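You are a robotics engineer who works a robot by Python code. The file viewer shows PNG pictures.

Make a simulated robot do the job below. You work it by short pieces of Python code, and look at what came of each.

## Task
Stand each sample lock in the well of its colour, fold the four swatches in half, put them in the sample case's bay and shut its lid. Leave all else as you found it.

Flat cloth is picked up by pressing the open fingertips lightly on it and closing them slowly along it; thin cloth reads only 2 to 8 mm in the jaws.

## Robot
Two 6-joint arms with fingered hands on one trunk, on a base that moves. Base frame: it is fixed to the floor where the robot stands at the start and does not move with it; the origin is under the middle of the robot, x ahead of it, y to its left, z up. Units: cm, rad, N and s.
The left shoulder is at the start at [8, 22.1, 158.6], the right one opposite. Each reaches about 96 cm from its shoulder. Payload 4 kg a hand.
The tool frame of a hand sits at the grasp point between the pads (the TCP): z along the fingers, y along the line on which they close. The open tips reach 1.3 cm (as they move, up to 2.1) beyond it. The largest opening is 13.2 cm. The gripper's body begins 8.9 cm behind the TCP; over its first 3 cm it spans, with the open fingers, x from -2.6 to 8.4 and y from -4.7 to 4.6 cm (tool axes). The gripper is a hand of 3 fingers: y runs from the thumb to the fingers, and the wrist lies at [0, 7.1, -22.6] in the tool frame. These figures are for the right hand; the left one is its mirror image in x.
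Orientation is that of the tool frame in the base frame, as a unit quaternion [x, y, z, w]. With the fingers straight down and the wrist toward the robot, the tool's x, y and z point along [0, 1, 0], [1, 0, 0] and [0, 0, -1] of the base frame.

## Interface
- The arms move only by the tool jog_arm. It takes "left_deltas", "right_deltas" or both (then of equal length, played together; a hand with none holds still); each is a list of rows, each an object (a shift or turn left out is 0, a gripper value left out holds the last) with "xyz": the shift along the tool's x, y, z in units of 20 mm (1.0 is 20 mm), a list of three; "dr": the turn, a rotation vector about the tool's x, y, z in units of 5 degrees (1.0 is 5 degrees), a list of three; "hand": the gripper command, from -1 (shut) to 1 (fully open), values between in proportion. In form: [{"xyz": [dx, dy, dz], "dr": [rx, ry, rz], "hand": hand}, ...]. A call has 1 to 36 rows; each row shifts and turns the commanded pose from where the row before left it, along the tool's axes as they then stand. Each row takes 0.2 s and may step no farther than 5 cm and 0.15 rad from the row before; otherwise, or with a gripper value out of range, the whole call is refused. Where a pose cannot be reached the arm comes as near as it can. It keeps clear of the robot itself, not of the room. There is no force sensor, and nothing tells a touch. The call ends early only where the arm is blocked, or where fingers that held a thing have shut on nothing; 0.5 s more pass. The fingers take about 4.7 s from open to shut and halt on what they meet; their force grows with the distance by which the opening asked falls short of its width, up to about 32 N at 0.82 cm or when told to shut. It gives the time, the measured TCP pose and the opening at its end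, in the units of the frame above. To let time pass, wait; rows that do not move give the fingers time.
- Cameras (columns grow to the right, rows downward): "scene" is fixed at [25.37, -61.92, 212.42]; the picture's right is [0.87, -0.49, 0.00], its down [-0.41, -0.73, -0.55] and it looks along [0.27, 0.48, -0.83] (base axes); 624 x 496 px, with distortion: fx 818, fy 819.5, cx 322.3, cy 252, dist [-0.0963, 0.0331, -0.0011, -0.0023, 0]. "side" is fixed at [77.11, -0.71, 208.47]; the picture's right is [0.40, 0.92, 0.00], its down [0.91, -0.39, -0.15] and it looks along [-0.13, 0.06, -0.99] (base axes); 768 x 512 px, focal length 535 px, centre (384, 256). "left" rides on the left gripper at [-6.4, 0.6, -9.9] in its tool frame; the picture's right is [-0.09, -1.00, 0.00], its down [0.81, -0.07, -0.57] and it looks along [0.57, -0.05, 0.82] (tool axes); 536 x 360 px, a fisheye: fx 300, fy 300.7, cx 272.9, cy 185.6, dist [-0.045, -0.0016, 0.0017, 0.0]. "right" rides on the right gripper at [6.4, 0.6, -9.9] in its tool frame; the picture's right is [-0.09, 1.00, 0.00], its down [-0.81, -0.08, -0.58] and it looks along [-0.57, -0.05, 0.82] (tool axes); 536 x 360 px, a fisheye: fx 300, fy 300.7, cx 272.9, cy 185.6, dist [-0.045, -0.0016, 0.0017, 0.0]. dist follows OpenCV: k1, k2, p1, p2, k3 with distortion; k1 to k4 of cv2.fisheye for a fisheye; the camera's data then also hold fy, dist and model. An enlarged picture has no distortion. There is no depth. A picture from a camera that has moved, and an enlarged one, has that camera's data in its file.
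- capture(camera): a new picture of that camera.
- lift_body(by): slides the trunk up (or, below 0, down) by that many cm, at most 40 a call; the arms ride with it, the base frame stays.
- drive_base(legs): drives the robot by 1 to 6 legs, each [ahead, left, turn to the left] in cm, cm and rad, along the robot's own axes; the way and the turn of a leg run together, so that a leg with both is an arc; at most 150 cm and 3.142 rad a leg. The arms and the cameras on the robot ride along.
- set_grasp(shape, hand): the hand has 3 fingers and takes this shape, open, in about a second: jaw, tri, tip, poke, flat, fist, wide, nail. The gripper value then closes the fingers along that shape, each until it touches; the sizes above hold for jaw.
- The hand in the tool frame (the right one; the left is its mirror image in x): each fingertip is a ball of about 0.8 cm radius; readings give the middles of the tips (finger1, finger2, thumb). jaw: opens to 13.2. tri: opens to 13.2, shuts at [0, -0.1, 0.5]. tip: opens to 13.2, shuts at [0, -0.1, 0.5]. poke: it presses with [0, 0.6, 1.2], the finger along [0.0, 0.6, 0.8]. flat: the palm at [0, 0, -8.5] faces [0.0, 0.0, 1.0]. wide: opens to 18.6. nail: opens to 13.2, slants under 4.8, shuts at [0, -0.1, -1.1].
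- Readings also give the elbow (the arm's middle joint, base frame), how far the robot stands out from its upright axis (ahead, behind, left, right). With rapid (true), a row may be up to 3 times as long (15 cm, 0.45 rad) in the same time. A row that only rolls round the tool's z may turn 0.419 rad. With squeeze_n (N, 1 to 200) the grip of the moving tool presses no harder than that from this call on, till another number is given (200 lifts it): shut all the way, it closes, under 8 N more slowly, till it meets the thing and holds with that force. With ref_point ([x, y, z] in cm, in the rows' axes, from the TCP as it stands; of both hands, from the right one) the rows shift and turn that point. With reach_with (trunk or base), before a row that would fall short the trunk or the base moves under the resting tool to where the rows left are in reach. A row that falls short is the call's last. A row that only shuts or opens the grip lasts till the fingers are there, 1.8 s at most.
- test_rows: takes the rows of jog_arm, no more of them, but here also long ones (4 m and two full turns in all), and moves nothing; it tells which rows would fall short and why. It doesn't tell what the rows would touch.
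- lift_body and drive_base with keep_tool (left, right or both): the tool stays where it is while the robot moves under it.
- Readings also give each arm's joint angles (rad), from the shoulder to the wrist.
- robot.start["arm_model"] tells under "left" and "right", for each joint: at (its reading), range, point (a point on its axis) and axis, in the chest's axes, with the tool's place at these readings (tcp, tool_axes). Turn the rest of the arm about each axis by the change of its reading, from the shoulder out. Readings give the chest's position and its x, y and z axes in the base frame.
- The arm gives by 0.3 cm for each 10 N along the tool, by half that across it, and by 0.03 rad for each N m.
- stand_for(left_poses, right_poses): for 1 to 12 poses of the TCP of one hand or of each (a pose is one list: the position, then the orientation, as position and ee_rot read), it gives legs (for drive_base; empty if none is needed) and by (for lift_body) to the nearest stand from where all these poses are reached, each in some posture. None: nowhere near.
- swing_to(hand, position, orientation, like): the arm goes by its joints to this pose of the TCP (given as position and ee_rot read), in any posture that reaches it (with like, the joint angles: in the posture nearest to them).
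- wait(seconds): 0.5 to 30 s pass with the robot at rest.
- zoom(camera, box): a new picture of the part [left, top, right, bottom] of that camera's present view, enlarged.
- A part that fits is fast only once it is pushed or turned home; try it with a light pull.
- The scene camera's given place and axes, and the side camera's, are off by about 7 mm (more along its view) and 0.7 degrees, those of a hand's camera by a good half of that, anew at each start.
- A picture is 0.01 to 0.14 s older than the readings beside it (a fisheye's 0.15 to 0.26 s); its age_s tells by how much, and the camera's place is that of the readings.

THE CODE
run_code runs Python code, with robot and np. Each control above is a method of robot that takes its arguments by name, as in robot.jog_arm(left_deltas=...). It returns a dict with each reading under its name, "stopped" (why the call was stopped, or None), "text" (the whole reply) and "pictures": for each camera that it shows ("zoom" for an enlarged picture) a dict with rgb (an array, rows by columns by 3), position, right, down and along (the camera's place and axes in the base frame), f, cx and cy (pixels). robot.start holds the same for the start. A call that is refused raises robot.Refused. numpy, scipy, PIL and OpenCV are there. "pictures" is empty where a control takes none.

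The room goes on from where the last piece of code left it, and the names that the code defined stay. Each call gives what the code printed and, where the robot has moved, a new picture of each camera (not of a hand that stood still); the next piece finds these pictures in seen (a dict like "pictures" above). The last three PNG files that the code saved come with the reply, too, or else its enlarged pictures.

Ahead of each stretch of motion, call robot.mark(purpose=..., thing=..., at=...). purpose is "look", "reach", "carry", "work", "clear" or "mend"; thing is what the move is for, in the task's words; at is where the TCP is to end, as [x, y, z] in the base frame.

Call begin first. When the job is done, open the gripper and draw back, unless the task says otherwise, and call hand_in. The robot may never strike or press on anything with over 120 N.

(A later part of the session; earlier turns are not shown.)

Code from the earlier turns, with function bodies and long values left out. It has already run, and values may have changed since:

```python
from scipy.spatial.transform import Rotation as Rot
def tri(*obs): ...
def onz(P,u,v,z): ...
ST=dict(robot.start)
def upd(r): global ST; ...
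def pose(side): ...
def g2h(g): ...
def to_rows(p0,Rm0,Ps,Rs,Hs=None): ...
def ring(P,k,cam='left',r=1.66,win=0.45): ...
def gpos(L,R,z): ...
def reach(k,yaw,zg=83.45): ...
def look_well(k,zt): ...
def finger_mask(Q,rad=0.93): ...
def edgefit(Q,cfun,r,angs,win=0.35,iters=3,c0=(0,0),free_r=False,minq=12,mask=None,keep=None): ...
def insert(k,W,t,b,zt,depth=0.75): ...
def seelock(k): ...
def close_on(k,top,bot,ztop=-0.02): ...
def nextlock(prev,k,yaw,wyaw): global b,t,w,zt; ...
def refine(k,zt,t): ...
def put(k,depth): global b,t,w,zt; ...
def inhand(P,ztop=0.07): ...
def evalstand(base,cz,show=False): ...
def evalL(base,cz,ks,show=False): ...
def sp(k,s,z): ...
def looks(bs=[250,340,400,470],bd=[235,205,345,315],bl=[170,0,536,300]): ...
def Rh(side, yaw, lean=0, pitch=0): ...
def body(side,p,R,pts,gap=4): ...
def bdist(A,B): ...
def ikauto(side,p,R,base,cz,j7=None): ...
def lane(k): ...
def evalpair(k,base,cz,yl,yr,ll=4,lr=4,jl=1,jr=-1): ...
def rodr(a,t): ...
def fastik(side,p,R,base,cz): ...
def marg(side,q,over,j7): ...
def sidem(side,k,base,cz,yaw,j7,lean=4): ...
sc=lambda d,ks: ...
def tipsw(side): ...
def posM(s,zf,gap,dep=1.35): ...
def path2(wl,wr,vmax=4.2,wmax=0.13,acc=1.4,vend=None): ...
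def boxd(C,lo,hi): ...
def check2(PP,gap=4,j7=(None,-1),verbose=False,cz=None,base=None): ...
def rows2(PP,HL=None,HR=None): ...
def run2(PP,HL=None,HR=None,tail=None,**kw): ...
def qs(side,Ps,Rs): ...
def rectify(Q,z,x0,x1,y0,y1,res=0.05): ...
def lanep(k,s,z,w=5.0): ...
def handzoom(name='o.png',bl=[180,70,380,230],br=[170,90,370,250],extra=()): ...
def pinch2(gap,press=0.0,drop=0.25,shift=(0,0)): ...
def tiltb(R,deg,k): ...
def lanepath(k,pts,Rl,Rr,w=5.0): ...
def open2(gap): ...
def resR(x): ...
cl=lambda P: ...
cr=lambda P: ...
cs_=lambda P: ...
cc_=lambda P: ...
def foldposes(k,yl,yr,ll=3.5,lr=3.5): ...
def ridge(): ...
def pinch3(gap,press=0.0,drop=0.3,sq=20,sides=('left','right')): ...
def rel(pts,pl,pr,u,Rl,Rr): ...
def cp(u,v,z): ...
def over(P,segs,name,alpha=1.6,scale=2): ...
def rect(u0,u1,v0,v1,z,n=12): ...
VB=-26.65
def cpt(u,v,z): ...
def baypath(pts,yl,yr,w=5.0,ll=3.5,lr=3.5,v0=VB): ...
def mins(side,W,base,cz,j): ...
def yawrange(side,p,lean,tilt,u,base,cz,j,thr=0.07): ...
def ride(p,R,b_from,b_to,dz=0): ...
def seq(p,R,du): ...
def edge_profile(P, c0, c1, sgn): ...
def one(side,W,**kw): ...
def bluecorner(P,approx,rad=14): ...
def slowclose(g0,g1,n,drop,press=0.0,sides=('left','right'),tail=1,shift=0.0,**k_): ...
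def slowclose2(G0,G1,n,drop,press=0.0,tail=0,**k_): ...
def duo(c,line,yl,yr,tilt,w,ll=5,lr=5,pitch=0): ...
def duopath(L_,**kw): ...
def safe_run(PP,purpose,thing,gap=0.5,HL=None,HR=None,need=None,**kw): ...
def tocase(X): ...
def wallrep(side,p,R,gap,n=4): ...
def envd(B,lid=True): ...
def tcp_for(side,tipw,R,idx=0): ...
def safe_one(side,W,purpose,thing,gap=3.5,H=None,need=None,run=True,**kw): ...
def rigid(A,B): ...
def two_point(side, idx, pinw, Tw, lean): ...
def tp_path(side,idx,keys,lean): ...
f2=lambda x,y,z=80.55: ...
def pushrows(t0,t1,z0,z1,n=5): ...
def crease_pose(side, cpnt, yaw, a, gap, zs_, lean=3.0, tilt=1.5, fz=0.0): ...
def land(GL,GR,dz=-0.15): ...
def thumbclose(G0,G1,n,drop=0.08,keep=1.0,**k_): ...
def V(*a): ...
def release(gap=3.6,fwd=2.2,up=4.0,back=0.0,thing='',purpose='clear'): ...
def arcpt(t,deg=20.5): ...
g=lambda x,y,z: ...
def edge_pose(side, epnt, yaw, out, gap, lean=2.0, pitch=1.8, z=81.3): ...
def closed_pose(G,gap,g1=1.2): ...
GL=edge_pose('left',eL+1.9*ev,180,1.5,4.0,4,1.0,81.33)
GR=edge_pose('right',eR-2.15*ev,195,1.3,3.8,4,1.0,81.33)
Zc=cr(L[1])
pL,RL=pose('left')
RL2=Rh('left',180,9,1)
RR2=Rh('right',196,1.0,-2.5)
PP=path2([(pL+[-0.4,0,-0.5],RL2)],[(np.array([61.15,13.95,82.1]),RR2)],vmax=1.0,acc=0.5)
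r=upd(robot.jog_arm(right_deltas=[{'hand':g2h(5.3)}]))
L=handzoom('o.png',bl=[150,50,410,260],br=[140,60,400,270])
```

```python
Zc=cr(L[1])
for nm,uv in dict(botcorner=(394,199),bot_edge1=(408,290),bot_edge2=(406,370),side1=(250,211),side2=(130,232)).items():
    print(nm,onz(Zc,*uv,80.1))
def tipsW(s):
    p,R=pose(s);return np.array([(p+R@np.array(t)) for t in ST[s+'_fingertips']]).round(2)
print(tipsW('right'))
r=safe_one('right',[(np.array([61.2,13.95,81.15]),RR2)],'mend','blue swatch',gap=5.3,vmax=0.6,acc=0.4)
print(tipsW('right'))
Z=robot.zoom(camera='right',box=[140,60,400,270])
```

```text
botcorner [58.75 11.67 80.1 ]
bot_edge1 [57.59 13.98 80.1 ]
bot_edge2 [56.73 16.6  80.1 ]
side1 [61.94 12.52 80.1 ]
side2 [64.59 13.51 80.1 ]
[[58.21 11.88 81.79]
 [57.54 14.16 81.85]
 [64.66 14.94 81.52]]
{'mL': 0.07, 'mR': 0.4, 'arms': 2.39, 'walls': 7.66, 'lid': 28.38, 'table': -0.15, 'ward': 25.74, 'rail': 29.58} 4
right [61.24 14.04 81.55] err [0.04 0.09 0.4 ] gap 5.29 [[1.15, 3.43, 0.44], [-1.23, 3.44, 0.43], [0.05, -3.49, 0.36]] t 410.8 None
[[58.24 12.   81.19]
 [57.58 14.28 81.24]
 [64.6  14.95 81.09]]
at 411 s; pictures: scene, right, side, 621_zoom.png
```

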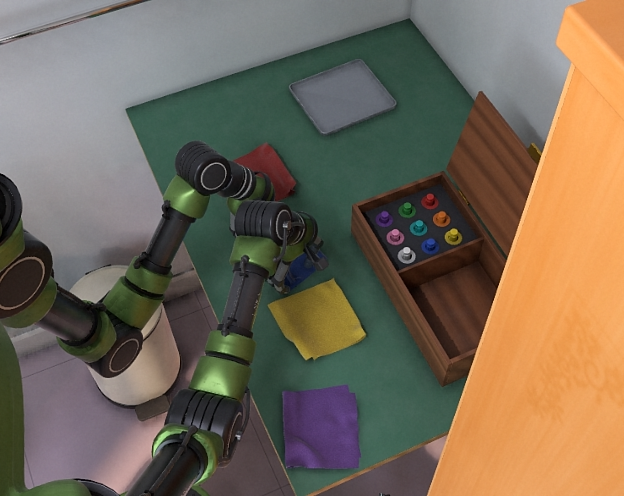

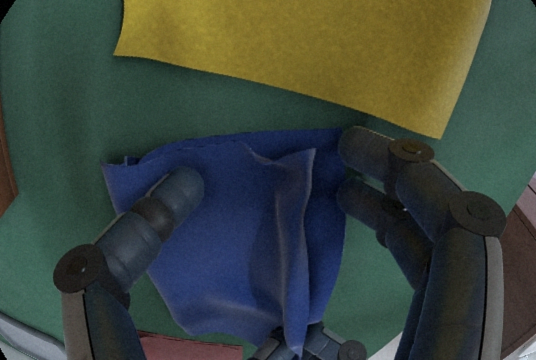

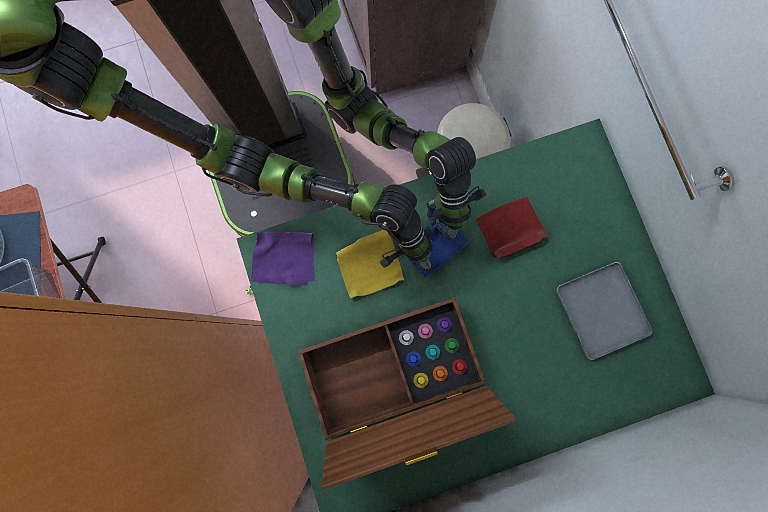

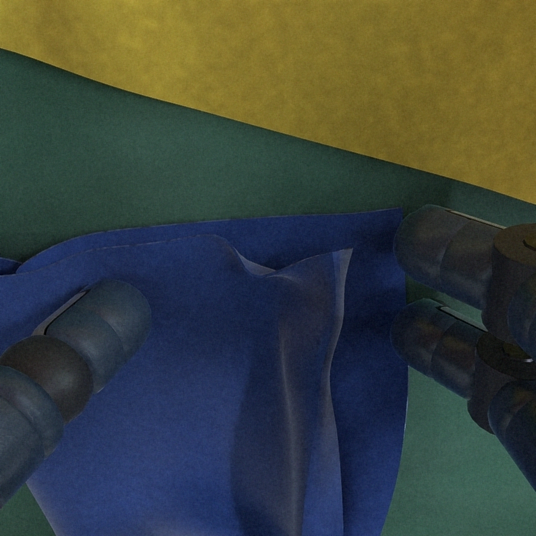

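```python
def close1(side,g0,g1,n,drop=0.0,keep=-1.0,pre=None,**k_):
    R=pose(side)[1];f=np.arange(1,n+1)/n;Ps=[];Rs=[];H=[];p0=np.zeros(3);R1=R
    if pre is not None:
        p0=np.array(pre[0],float);R1=R@Rot.from_euler('x',pre[1],degrees=True).as_matrix();Ps+=[p0,p0];Rs+=[R1,R1];H+=[None,None]
    y=R1[:,1]*[1,1,0];y/=np.linalg.norm(y)
    Ps+=[p0+y*keep*(g0-g1)/2*t+[0,0,-drop*t] for t in f];Rs+=[R1]*n;H+=[g2h(g0+(g1-g0)*t) for t in f]
    r=upd(robot.jog_arm(**{side+'_deltas':to_rows(np.zeros(3),R,Ps,Rs,H)},**k_))
    print(side,ST[side+'_position'],ST[side+'_finger_gap'],ST[side+'_fingertips'],tipsW(side),ST['clock'],r['stopped']);return r
r=close1('right',5.3,3.0,6,pre=([0,0,-0.07],2.5))
Z=robot.zoom(camera='right',box=[140,60,400,270])
```

```text
right [62.21, 14.26, 81.36] 2.38 [[1.3, 1.94, 0.39], [-1.22, 1.85, 0.41], [-0.02, -1.55, 0.23]] [[60.7  12.48 80.96]
 [60.09 14.93 80.97]
 [63.69 14.71 81.13]] 413.0 None
at 413 s; pictures: scene, right, side, 624_zoom.png
```

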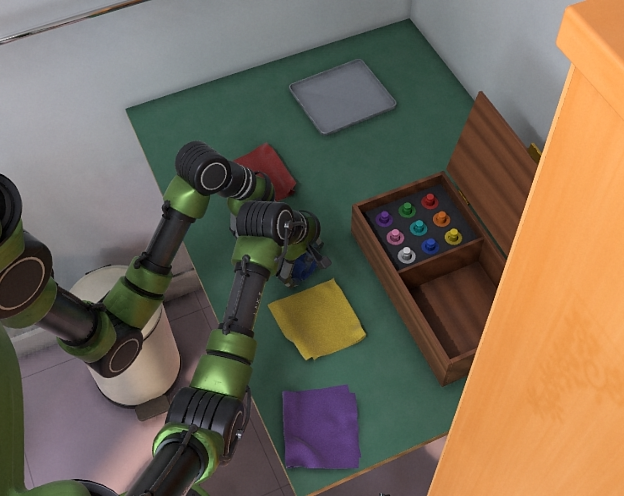

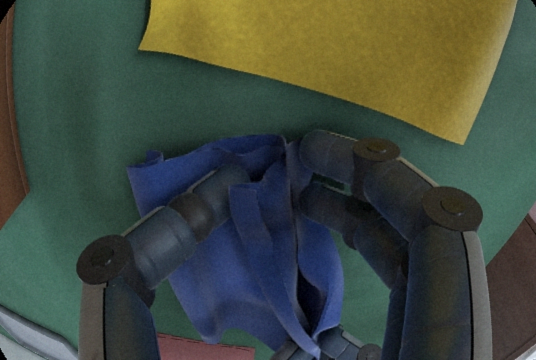

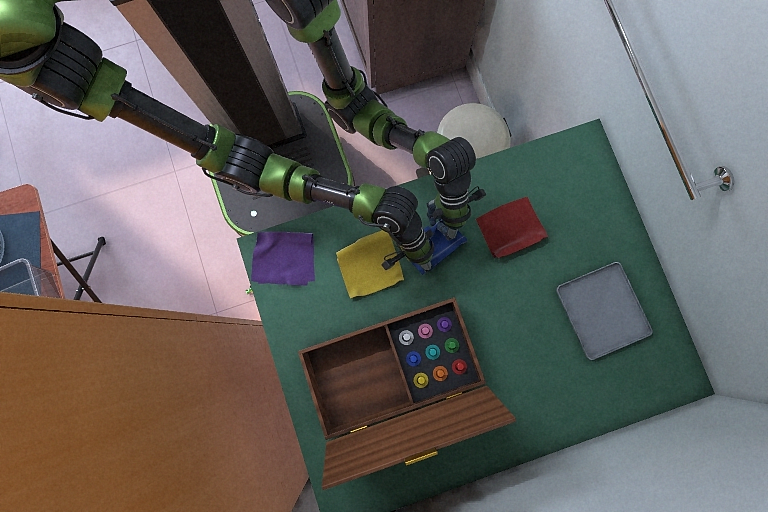

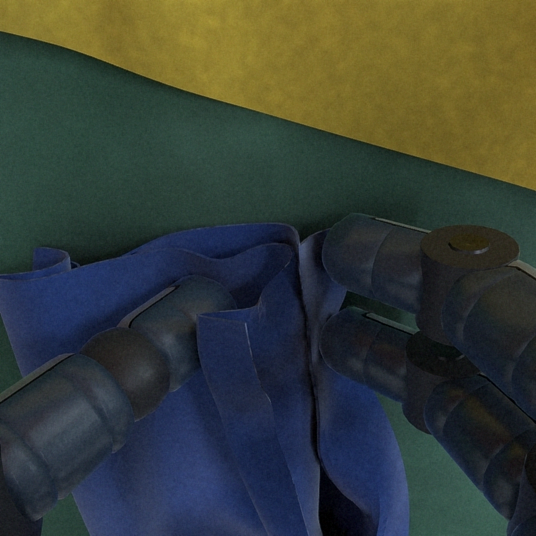

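```python
r=close1('right',3.0,1.3,4)
r=upd(robot.jog_arm(right_deltas=[{'hand':-1}],squeeze_n=10))
print(ST['right_position'],ST['right_finger_gap'],ST['right_fingertips'],r['stopped'])
L=handzoom('o.png',bl=[150,50,410,260],br=[140,60,400,270])
```

```text
right [63.05, 14.52, 81.23] 1.53 [[1.19, 1.27, 0.34], [-1.14, 0.97, 0.25], [-0.02, -0.84, -0.03]] [[62.16 13.03 80.87]
 [61.8  15.35 81.  ]
 [63.85 14.77 81.26]] 414.4 None
[63.07, 14.51, 81.25] 0.83 [[1.2, 0.99, 0.3], [-1.23, 0.91, 0.45], [0.03, -0.58, 0.14]] None
at 415 s; pictures: scene, right, side, o.png
```

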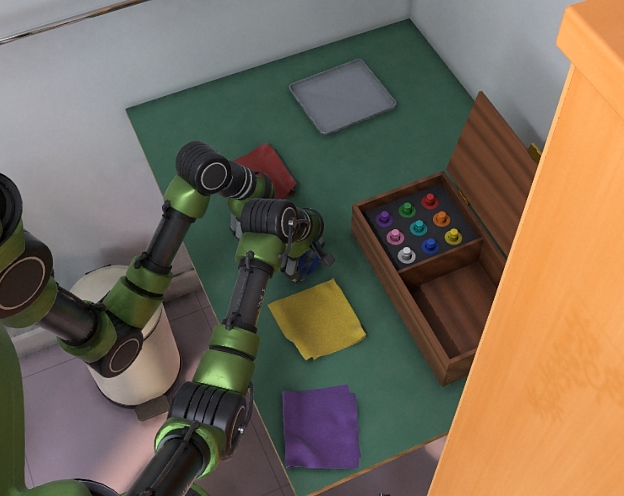

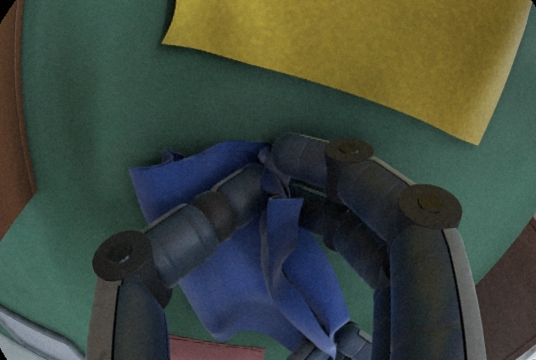

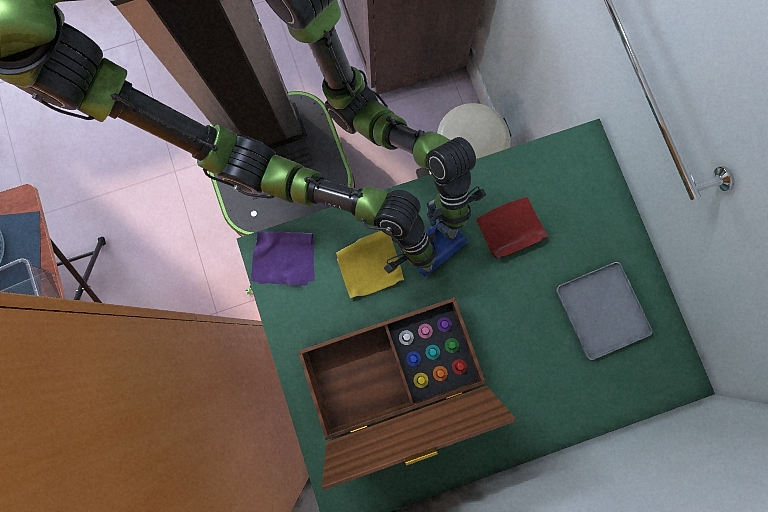

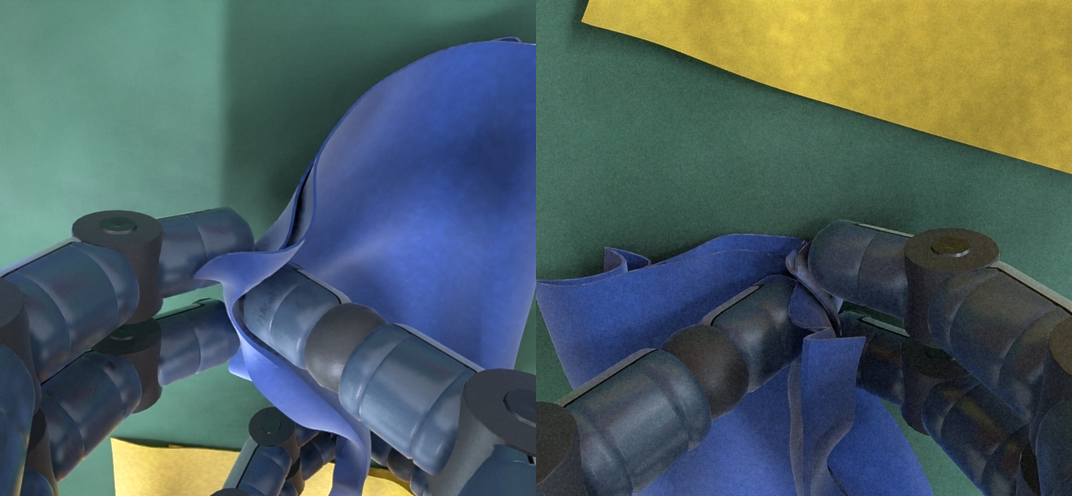

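```python
pL,RL=pose('left');pR,RR=pose('right')
W=[(np.array([61.6,18.7,85.6]),20,178,193,0,4.55,7,3),(np.array([63.2,18.6,89.8]),12,173,186,0,4.55,6,4),(np.array([63.6,17.5,93.0]),2,168,178,1,4.55,5,5)]
PP=duopath(W,vmax=1.6,acc=0.5)
print([np.linalg.norm(a-b).round(2) for a,b in zip(PP[0][0],PP[1][0])])
r=safe_run(PP,'carry','blue swatch')
L=handzoom('o.png',bl=[150,30,450,300],br=[100,40,400,310])
```

```text
[np.float64(9.54), np.float64(9.4), np.float64(9.26), np.float64(9.16), np.float64(9.07), np.float64(9.06), np.float64(9.08), np.float64(9.1), np.float64(9.1), np.float64(9.09), np.float64(9.09), np.float64(9.1)]
{'mL': 0.07, 'mR': 0.37, 'arms': 1.72, 'walls': 6.77, 'lid': 26.7, 'table': 0.23, 'ward': 25.46, 'rail': 28.66} 12
left [63.49 22.01 92.95] err [ 0.05 -0.04 -0.05] ang 0.003 gap 0.8 [[-1.26, 0.85, 0.35], [1.13, 0.78, 0.3], [0.0, -0.69, 0.09]]
right [63.78 12.93 92.85] err [ 0.02 -0.02 -0.15] ang 0.004 gap 0.52 [[1.25, 0.85, 0.44], [-1.26, 0.77, 0.41], [0.03, -0.53, 0.14]]
rows 12 t 418.2 stopped None
at 418 s; pictures: scene, right, left, side, o.png
```

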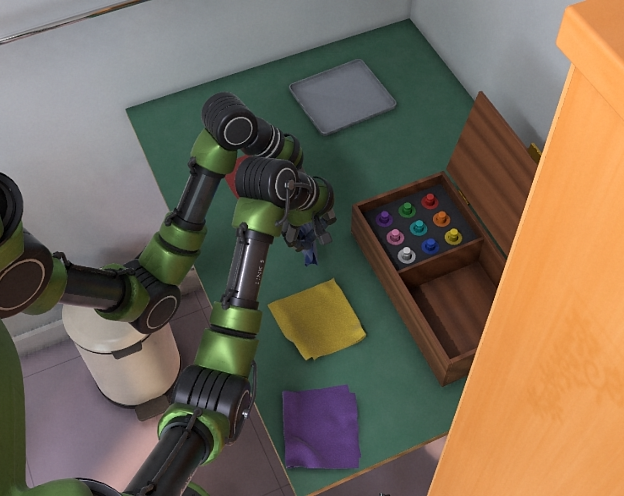

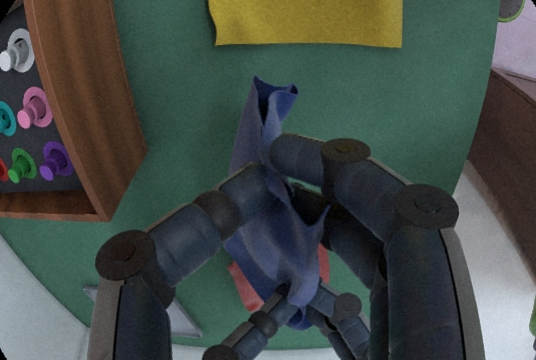

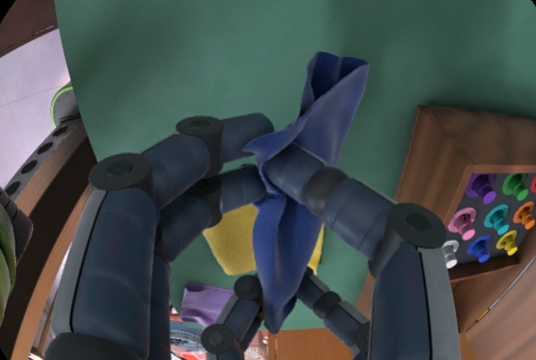

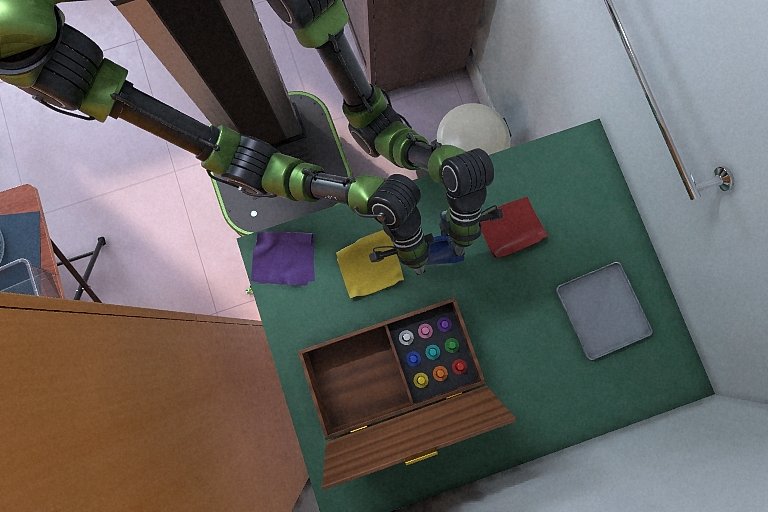

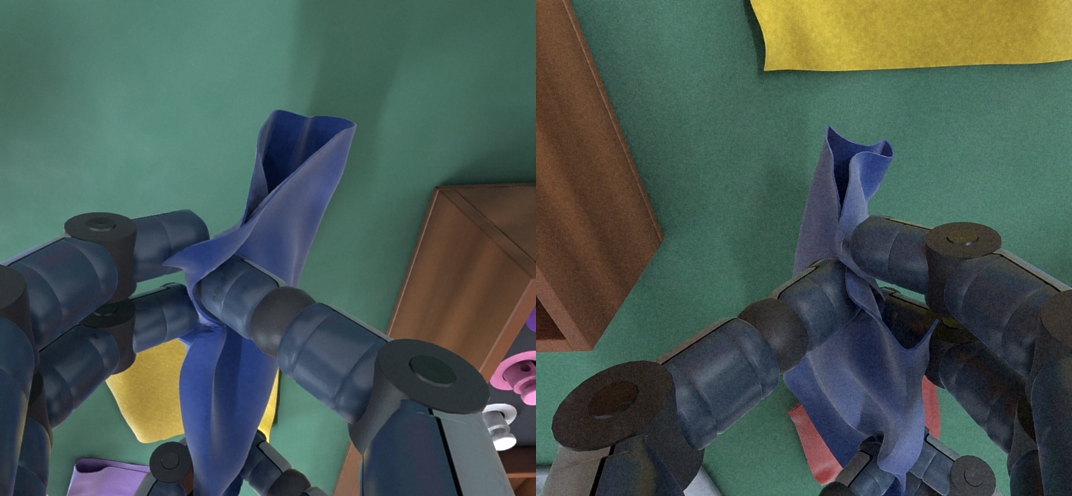

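```python
w=4.6
W=[(cpt(-11.5,-7,95.7),-8,160,171,3,w,5,5),(cpt(-9.3,-18,96.3),-9.5,151,171,6,w,5,5),(cpt(-5.5,VB+0.6,96.0),-8,147,172,9,w,5,5),
   (cpt(1,VB,94.6),-7.5,150,172,10,w,4.5,4.5)]
PP=duopath(W,vmax=3.2,acc=0.8)
r=safe_run(PP,'carry','blue swatch')
L=handzoom('o.png',bl=[130,30,430,300],br=[100,40,400,310])
```

```text
{'mL': 0.09, 'mR': 0.29, 'arms': 1.65, 'walls': 4.14, 'lid': 16.54, 'table': 8.58, 'ward': 13.15, 'rail': 29.58} 15
left [75.51 -3.96 94.6 ] err [0.05 0.03 0.  ] ang 0.007 gap 0.8 [[-1.26, 0.85, 0.35], [1.13, 0.78, 0.3], [0.0, -0.69, 0.09]]
right [ 74.22 -13.21  94.59] err [-0.04 -0.1  -0.01] ang 0.003 gap 0.42 [[1.23, 0.74, 0.39], [-1.26, 0.77, 0.41], [0.03, -0.53, 0.28]]
rows 15 t 421.7 stopped None
at 422 s; pictures: scene, right, left, side, o.png
```

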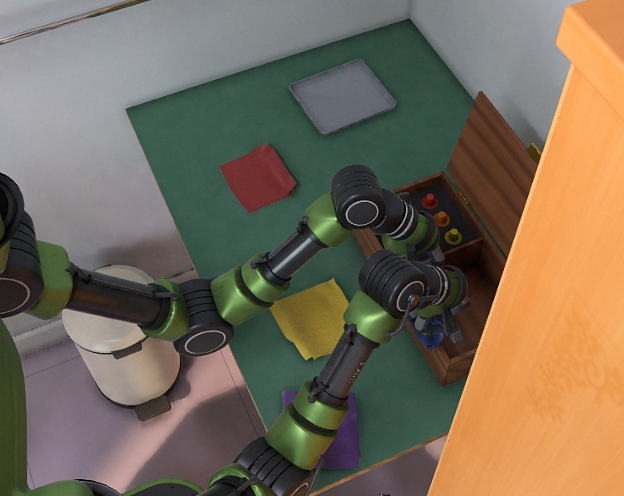

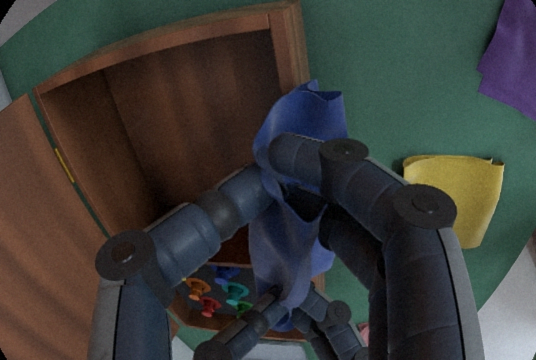

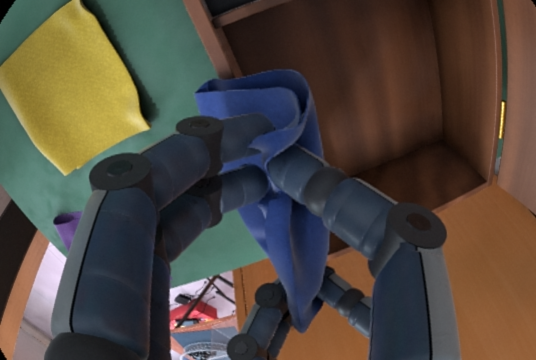

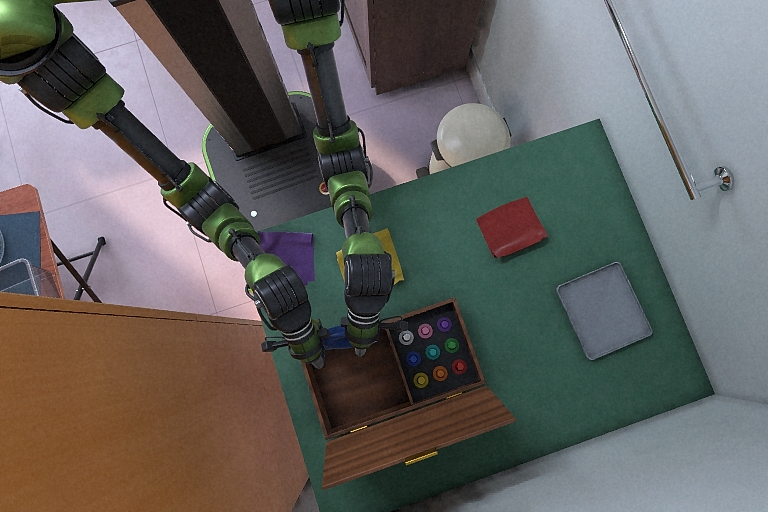

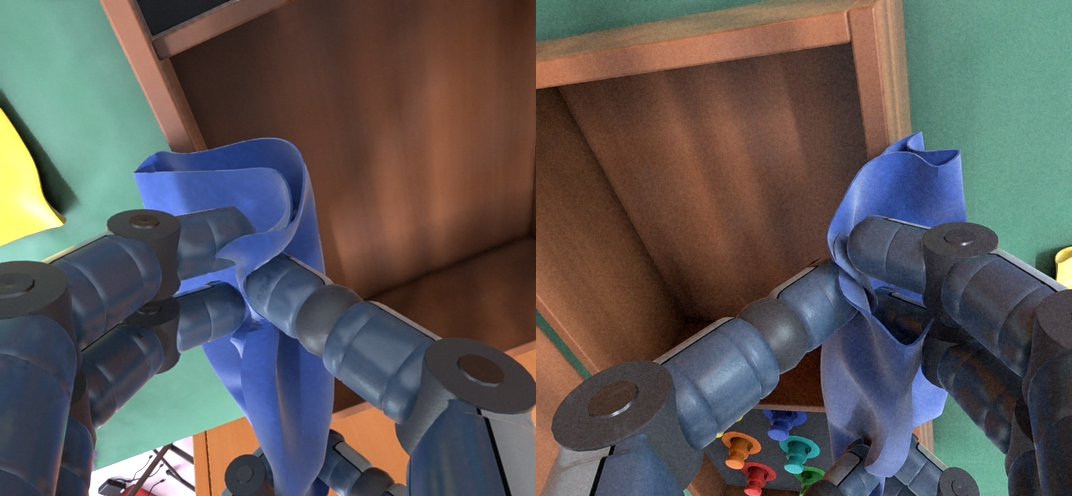

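```python
def laypath(w,dz=0.0,ue=14.2,dv=-0.1,line=-6):
    v=VB+dv
    return [(cpt(5.5,v,92.4),line-1,153,172,13,w,4,4),(cpt(8.6,v,88.8+dz*0.5),line-0.5,156,172.5,16,w,3.5,3.5),(cpt(10.8,v,86.0+dz),line,158,173,18,w,3,3.5),(cpt(12.6,v,84.6+dz),line,160,173,20,w,2.5,3),(cpt(ue,v,84.0+dz),line,161,173,21,w,2.5,3)]
PP=duopath(laypath(4.6),vmax=1.6,acc=0.5,vend=0.3)
r=safe_run(PP,'carry','blue swatch')
L=handzoom('o.png',bl=[110,30,410,300],br=[130,40,430,310],extra=[('side',[305,325,415,435])])
```

```text
{'mL': 0.06, 'mR': 0.3, 'arms': 0.79, 'walls': 1.12, 'lid': 2.45, 'table': 2.36, 'ward': 10.39, 'rail': 49.55} 15
NOT RUN {'arms': 0.79}
at 422 s; pictures: o.png
```

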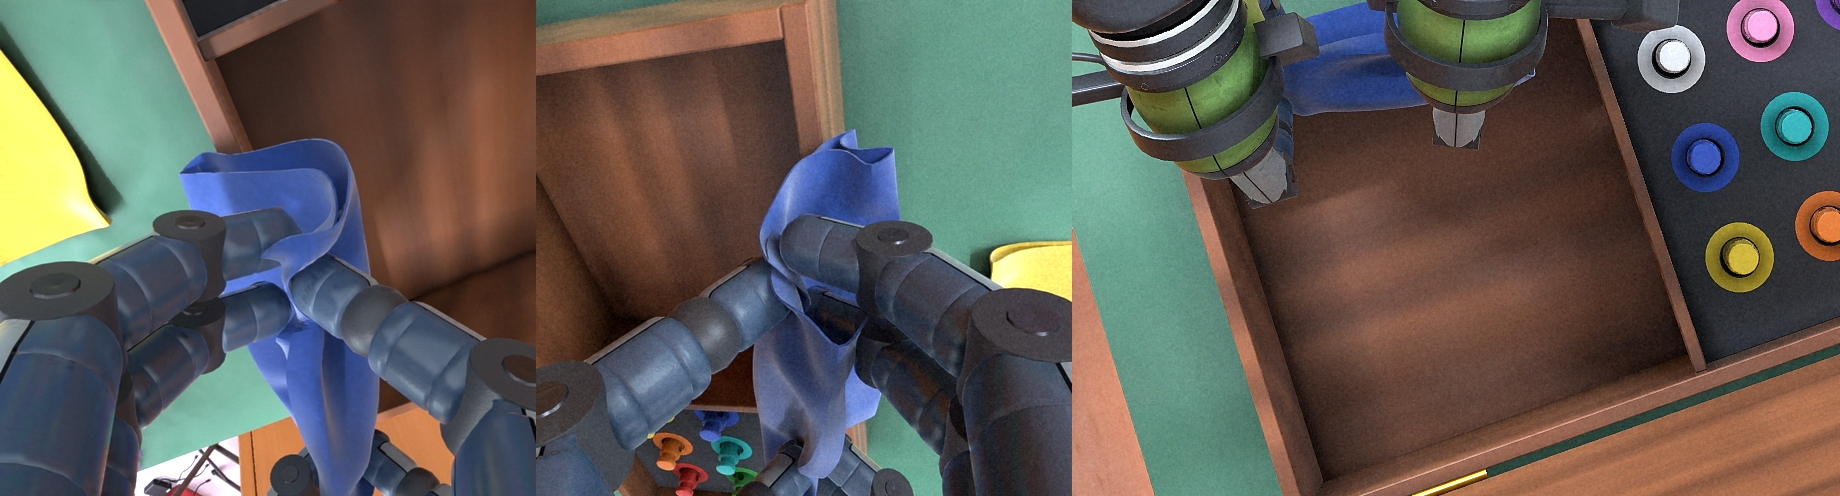

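```python
def laypath(w,dz=0.0,ue=14.2,dv=-0.1,line=-6,dl=0.5):
    v=VB+dv
    return [(cpt(5.5,v,92.4),line-1,153,172,13,w,4,4),(cpt(8.6,v,88.8+dz*0.5),line-0.5,156,172.5,16,w,3.5,3.5+dl),(cpt(10.8,v,86.0+dz),line,158,173,18,w,3+dl,3.5+dl),(cpt(12.6,v,84.6+dz),line,160,173,20,w,2.5+dl,3+dl),(cpt(ue,v,84.0+dz),line,161,173,21,w,2.5+dl,3+dl)]
PP=duopath(laypath(4.6,ue=14.0,line=-6.5),vmax=1.6,acc=0.5,vend=0.3)
r=safe_run(PP,'carry','blue swatch')
L=handzoom('o.png',bl=[110,30,410,300],br=[130,40,430,310],extra=[('side',[305,325,415,435])])
```

```text
{'mL': 0.07, 'mR': 0.3, 'arms': 1.0, 'walls': 1.07, 'lid': 2.6, 'table': 2.35, 'ward': 10.4, 'rail': 49.55} 15
left [88.46 -5.12 84.01] err [0.13 0.03 0.01] ang 0.003 gap 0.8 [[-1.26, 0.85, 0.35], [1.13, 0.78, 0.3], [0.0, -0.69, 0.09]]
right [ 87.41 -14.24  84.  ] err [0.12 0.05 0.  ] ang 0.007 gap 0.43 [[1.23, 0.74, 0.39], [-1.26, 0.77, 0.41], [0.03, -0.53, 0.28]]
rows 15 t 425.3 stopped None
at 425 s; pictures: scene, right, left, side, o.png
```

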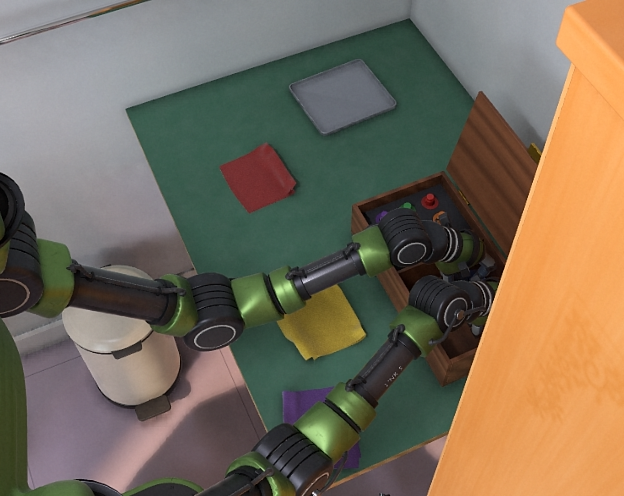

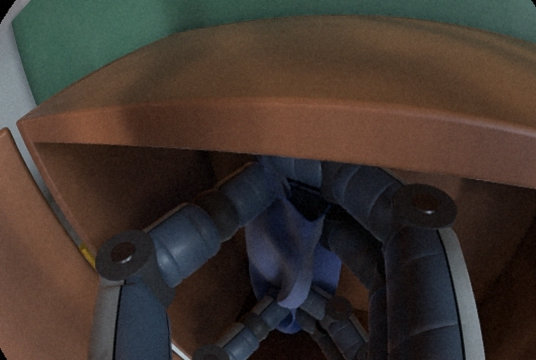

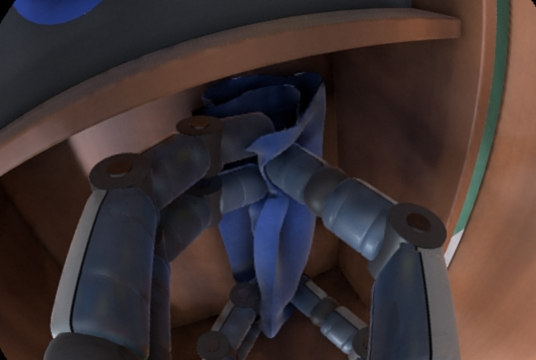

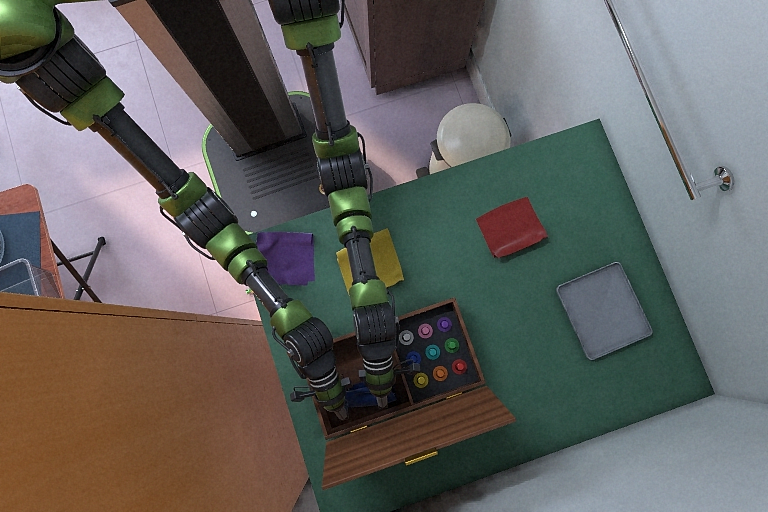

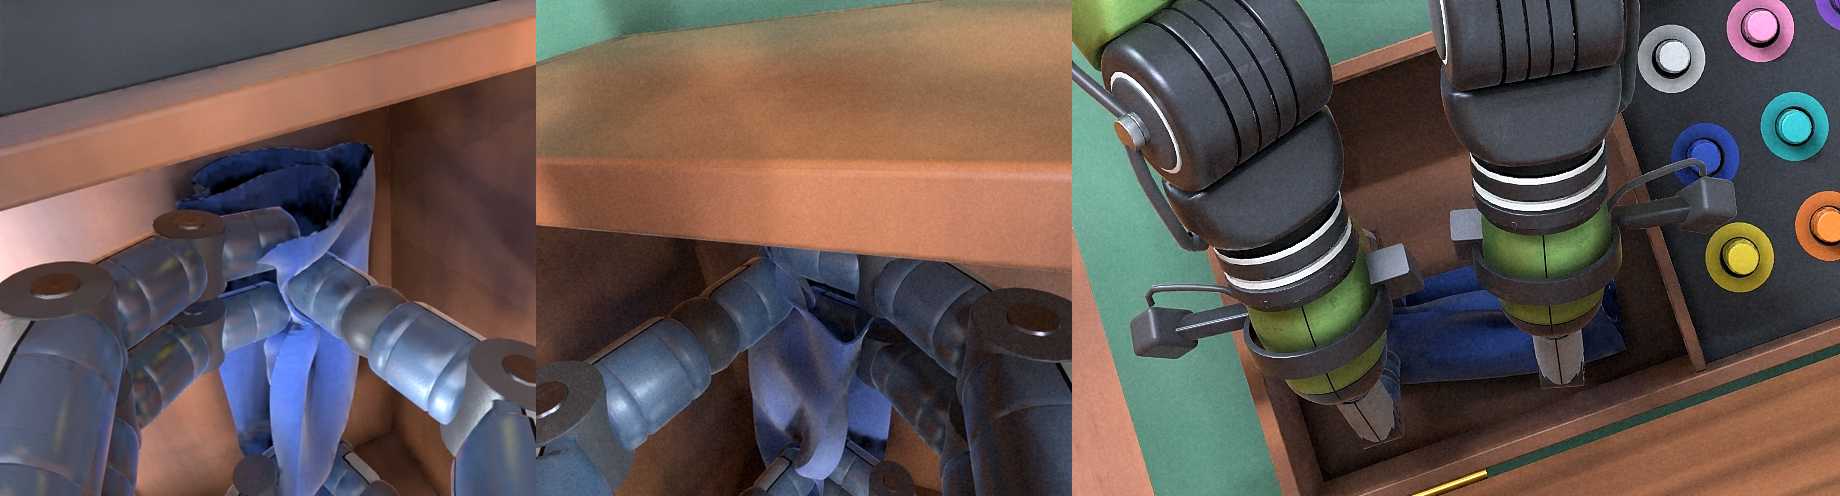

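```python
w=4.6;v=VB-0.1
def P_(u,z,tilt,yl=161,yr=173,line=-6.5,ll=3,lr=3.5,v=v,w=w): return (cpt(u,v,z),line,yl,yr,tilt,w,ll,lr)
UP=[P_(14.6,87,22),P_(15.8,90.3,24),P_(16.3,92.3,25)]
DN=[P_(16.3,90.3,25),P_(15.0,87.5,24),P_(12.5,84.9,21),P_(9.8,83.0,18)]
PP=duopath(UP+DN,vmax=1.6,acc=0.5)
print(check2(PP,gap=0.5))
for x in UP+DN:
    a,b=duo(*x);print(tocase(x[0]).round(1),check2([([a[0]],[a[1]]),([b[0]],[b[1]])],gap=0.5))
x=DN[-1];a,b=duo(*x)
for g in (0.5,2.5,3.5): print(g,wallrep('left',*a,g),wallrep('right',*b,g))
```

```text
{'mL': 0.03, 'mR': 0.36, 'arms': 1.0, 'walls': 1.04, 'lid': 2.2, 'table': 1.39, 'ward': 10.11, 'rail': 49.87}
[ 14.6 -26.8  87. ] {'mL': 0.06, 'mR': 0.4, 'arms': 1.0, 'walls': 1.42, 'lid': 2.79, 'table': 5.34, 'ward': 10.3, 'rail': 49.92}
[ 15.8 -26.8  90.3] {'mL': 0.06, 'mR': 0.41, 'arms': 1.0, 'walls': 1.68, 'lid': 2.57, 'table': 8.62, 'ward': 10.15, 'rail': 49.89}
[ 16.3 -26.8  92.3] {'mL': 0.06, 'mR': 0.4, 'arms': 1.0, 'walls': 3.01, 'lid': 2.64, 'table': 10.6, 'ward': 10.11, 'rail': 49.88}
[ 16.3 -26.8  90.3] {'mL': 0.06, 'mR': 0.39, 'arms': 1.0, 'walls': 1.32, 'lid': 2.19, 'table': 8.6, 'ward': 10.11, 'rail': 49.87}
[ 15.  -26.8  87.5] {'mL': 0.07, 'mR': 0.41, 'arms': 1.0, 'walls': 1.53, 'lid': 2.73, 'table': 5.82, 'ward': 10.38, 'rail': 49.92}
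[ 12.5 -26.8  84.9] {'mL': 0.05, 'mR': 0.44, 'arms': 1.0, 'walls': 1.28, 'lid': 4.26, 'table': 3.25, 'ward': 10.87, 'rail': 50.01}
[  9.8 -26.8  83. ] {'mL': 0.03, 'mR': 0.43, 'arms': 1.0, 'walls': 1.16, 'lid': 6.38, 'table': 1.39, 'ward': 11.51, 'rail': 50.1}
0.5 [(1.16, 'div', 'fa_base'), (1.29, 'div', 'fa_mid'), (1.59, 'near', 'fb_base'), (2.02, 'div', 'fa_dist')] [(1.35, 'near', 'fb_base'), (1.4, 'near', 'fa_base'), (2.09, 'near', 'fb_mid'), (2.12, 'right', 'cam')]
2.5 [(1.16, 'div', 'fa_base'), (1.19, 'div', 'fa_mid'), (1.59, 'near', 'fb_base'), (1.83, 'div', 'fa_dist')] [(1.35, 'near', 'fb_base'), (1.4, 'near', 'fa_base'), (1.71, 'near', 'fb_mid'), (1.76, 'near', 'fa_mid')]
3.5 [(1.14, 'div', 'fa_mid'), (1.16, 'div', 'fa_base'), (1.59, 'near', 'fb_base'), (1.73, 'div', 'fa_dist')] [(1.35, 'near', 'fb_base'), (1.4, 'near', 'fa_base'), (1.52, 'near', 'fb_mid'), (1.57, 'near', 'fa_mid')]
at 425 s; pictures: none, as the robot has not moved
```

```python
PP=duopath([P_(14.7,87,22,yl=160.5),P_(15.8,89.8,24,yl=160),P_(16.2,91.2,25,yl=160)],vmax=1.6,acc=0.5)
r=safe_run(PP,'mend','blue swatch')
L=handzoom('o.png',bl=[130,30,430,300],br=[110,40,410,310],extra=[('side',[305,325,415,435])])
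```

```text
{'mL': 0.07, 'mR': 0.36, 'arms': 1.01, 'walls': 1.25, 'lid': 2.47, 'table': 2.61, 'ward': 10.13, 'rail': 49.83} 8
left [90.42 -5.3  91.23] err [-0.1   0.03  0.03] ang 0.005 gap 0.8 [[-1.26, 0.85, 0.35], [1.13, 0.78, 0.3], [0.0, -0.69, 0.09]]
right [ 89.44 -14.4   91.23] err [-0.04  0.07  0.03] ang 0.005 gap 0.43 [[1.23, 0.74, 0.39], [-1.26, 0.77, 0.41], [0.03, -0.53, 0.28]]
rows 8 t 427.3 stopped None
at 427 s; pictures: scene, right, left, side, o.png
```

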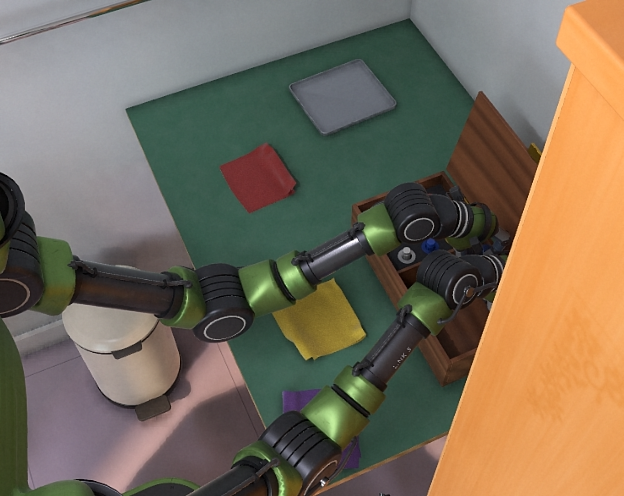

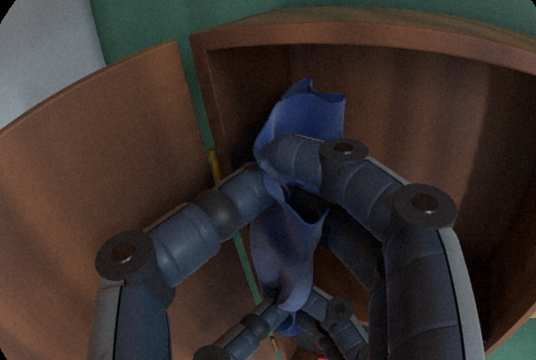

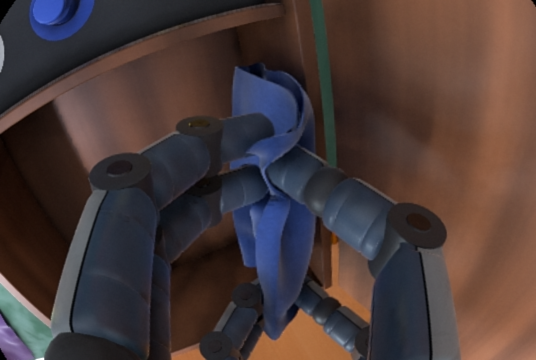

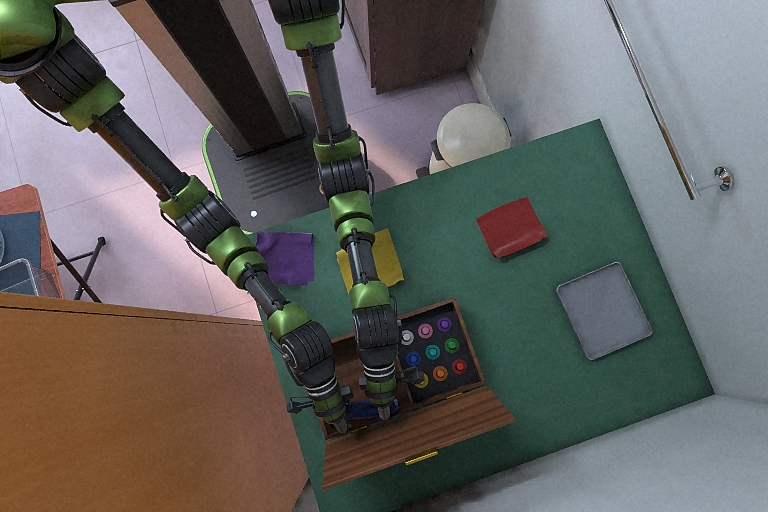

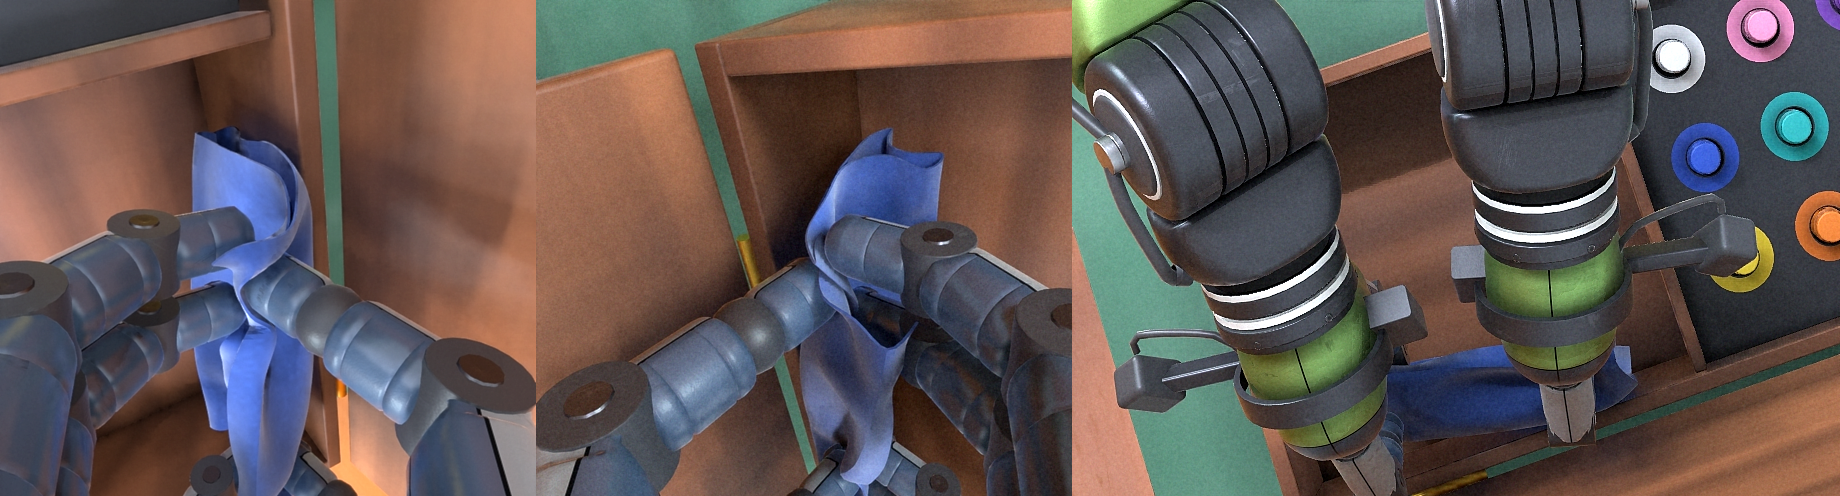

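```python
A,B,C=cl(L[0]),cr(L[1]),cs_(L[2])
def T(*a):
    r=tri(*a);X=r[0] if isinstance(r,tuple) else r
    return tocase(X).round(2),(r[1:] if isinstance(r,tuple) else None)
print('left crease near',T((A,194,133),(C,558,347)))
print('right crease near',T((A,210,429),(B,406,152)))
print('right crease far',T((A,228,429),(B,353,128)))
```

```text
left crease near (array([ 17.31, -19.57,  85.34]), ([0.07, 0.07],))
right crease near (array([ 14.23, -33.28,  86.37]), ([0.07, 0.07],))
right crease far (array([ 15.44, -33.99,  86.47]), ([0.42, 0.42],))
at 427 s; pictures: none, as the robot has not moved
```

```python
DN=[P_(15.9,89.2,33,yl=160),P_(15.0,86.4,38,yl=160),P_(13.2,84.4,32,yl=159),P_(11.2,83.0,23,yl=158)]
for x in DN:
    a,b=duo(*x);print(tocase(x[0]).round(1),check2([([a[0]],[a[1]]),([b[0]],[b[1]])],gap=0.5),wallrep('left',*a,0.5,2),wallrep('right',*b,0.5,2))
PP=duopath(DN,vmax=1.6,acc=0.5);print(check2(PP,gap=0.5))
```

```text
[ 15.9 -26.8  89.2] {'mL': 0.13, 'mR': 0.48, 'arms': 1.01, 'walls': 1.19, 'lid': 2.54, 'table': 7.4, 'ward': 10.94, 'rail': 49.92} [(1.19, 'far', 't_tip'), (1.92, 'div', 'fa_mid')] [(1.44, 'far', 't_tip'), (2.54, 'right', 'fb_dist')]
[ 15.  -26.8  86.4] {'mL': 0.18, 'mR': 0.5, 'arms': 1.01, 'walls': 1.2, 'lid': 3.4, 'table': 4.53, 'ward': 11.86, 'rail': 50.01} [(1.2, 'div', 'fa_mid'), (1.35, 'div', 'fa_base')] [(2.25, 'far', 't_dist'), (2.28, 'far', 't_tip')]
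[ 13.2 -26.8  84.4] {'mL': 0.17, 'mR': 0.52, 'arms': 1.03, 'walls': 1.0, 'lid': 4.72, 'table': 2.6, 'ward': 11.97, 'rail': 49.99} [(1.0, 'div', 'fa_base'), (1.14, 'div', 'fa_mid')] [(2.16, 'right', 'fb_base'), (2.25, 'right', 'cam')]
[ 11.2 -26.8  83. ] {'mL': 0.14, 'mR': 0.48, 'arms': 1.05, 'walls': 0.96, 'lid': 5.54, 'table': 1.33, 'ward': 11.65, 'rail': 49.95} [(0.96, 'div', 'fa_base'), (1.09, 'div', 'fa_mid')] [(1.76, 'right', 'cam'), (2.14, 'right', 'fb_base')]
{'mL': 0.08, 'mR': 0.42, 'arms': 0.91, 'walls': 0.96, 'lid': 2.54, 'table': 1.33, 'ward': 10.29, 'rail': 49.87}
at 427 s; pictures: none, as the robot has not moved
```

```python
PP=duopath(DN[:2],vmax=1.4,acc=0.5)
r=safe_run(PP,'carry','blue swatch')
L=handzoom('o.png',bl=[130,30,430,300],br=[110,40,410,310],extra=[('side',[305,325,415,435])])
```

```text
{'mL': 0.08, 'mR': 0.42, 'arms': 0.91, 'walls': 1.2, 'lid': 2.53, 'table': 4.53, 'ward': 10.28, 'rail': 49.86} 7
left [89.38 -5.23 86.37] err [ 0.05  0.   -0.03] ang 0.005 gap 0.8 [[-1.26, 0.85, 0.35], [1.13, 0.78, 0.3], [0.0, -0.69, 0.09]]
right [ 88.34 -14.4   86.35] err [ 0.05 -0.03 -0.05] ang 0.001 gap 0.32 [[1.23, 0.74, 0.39], [-1.26, 0.77, 0.41], [-0.02, -0.5, 0.21]]
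rows 7 t 429.1 stopped None
at 429 s; pictures: scene, right, left, side, o.png
```

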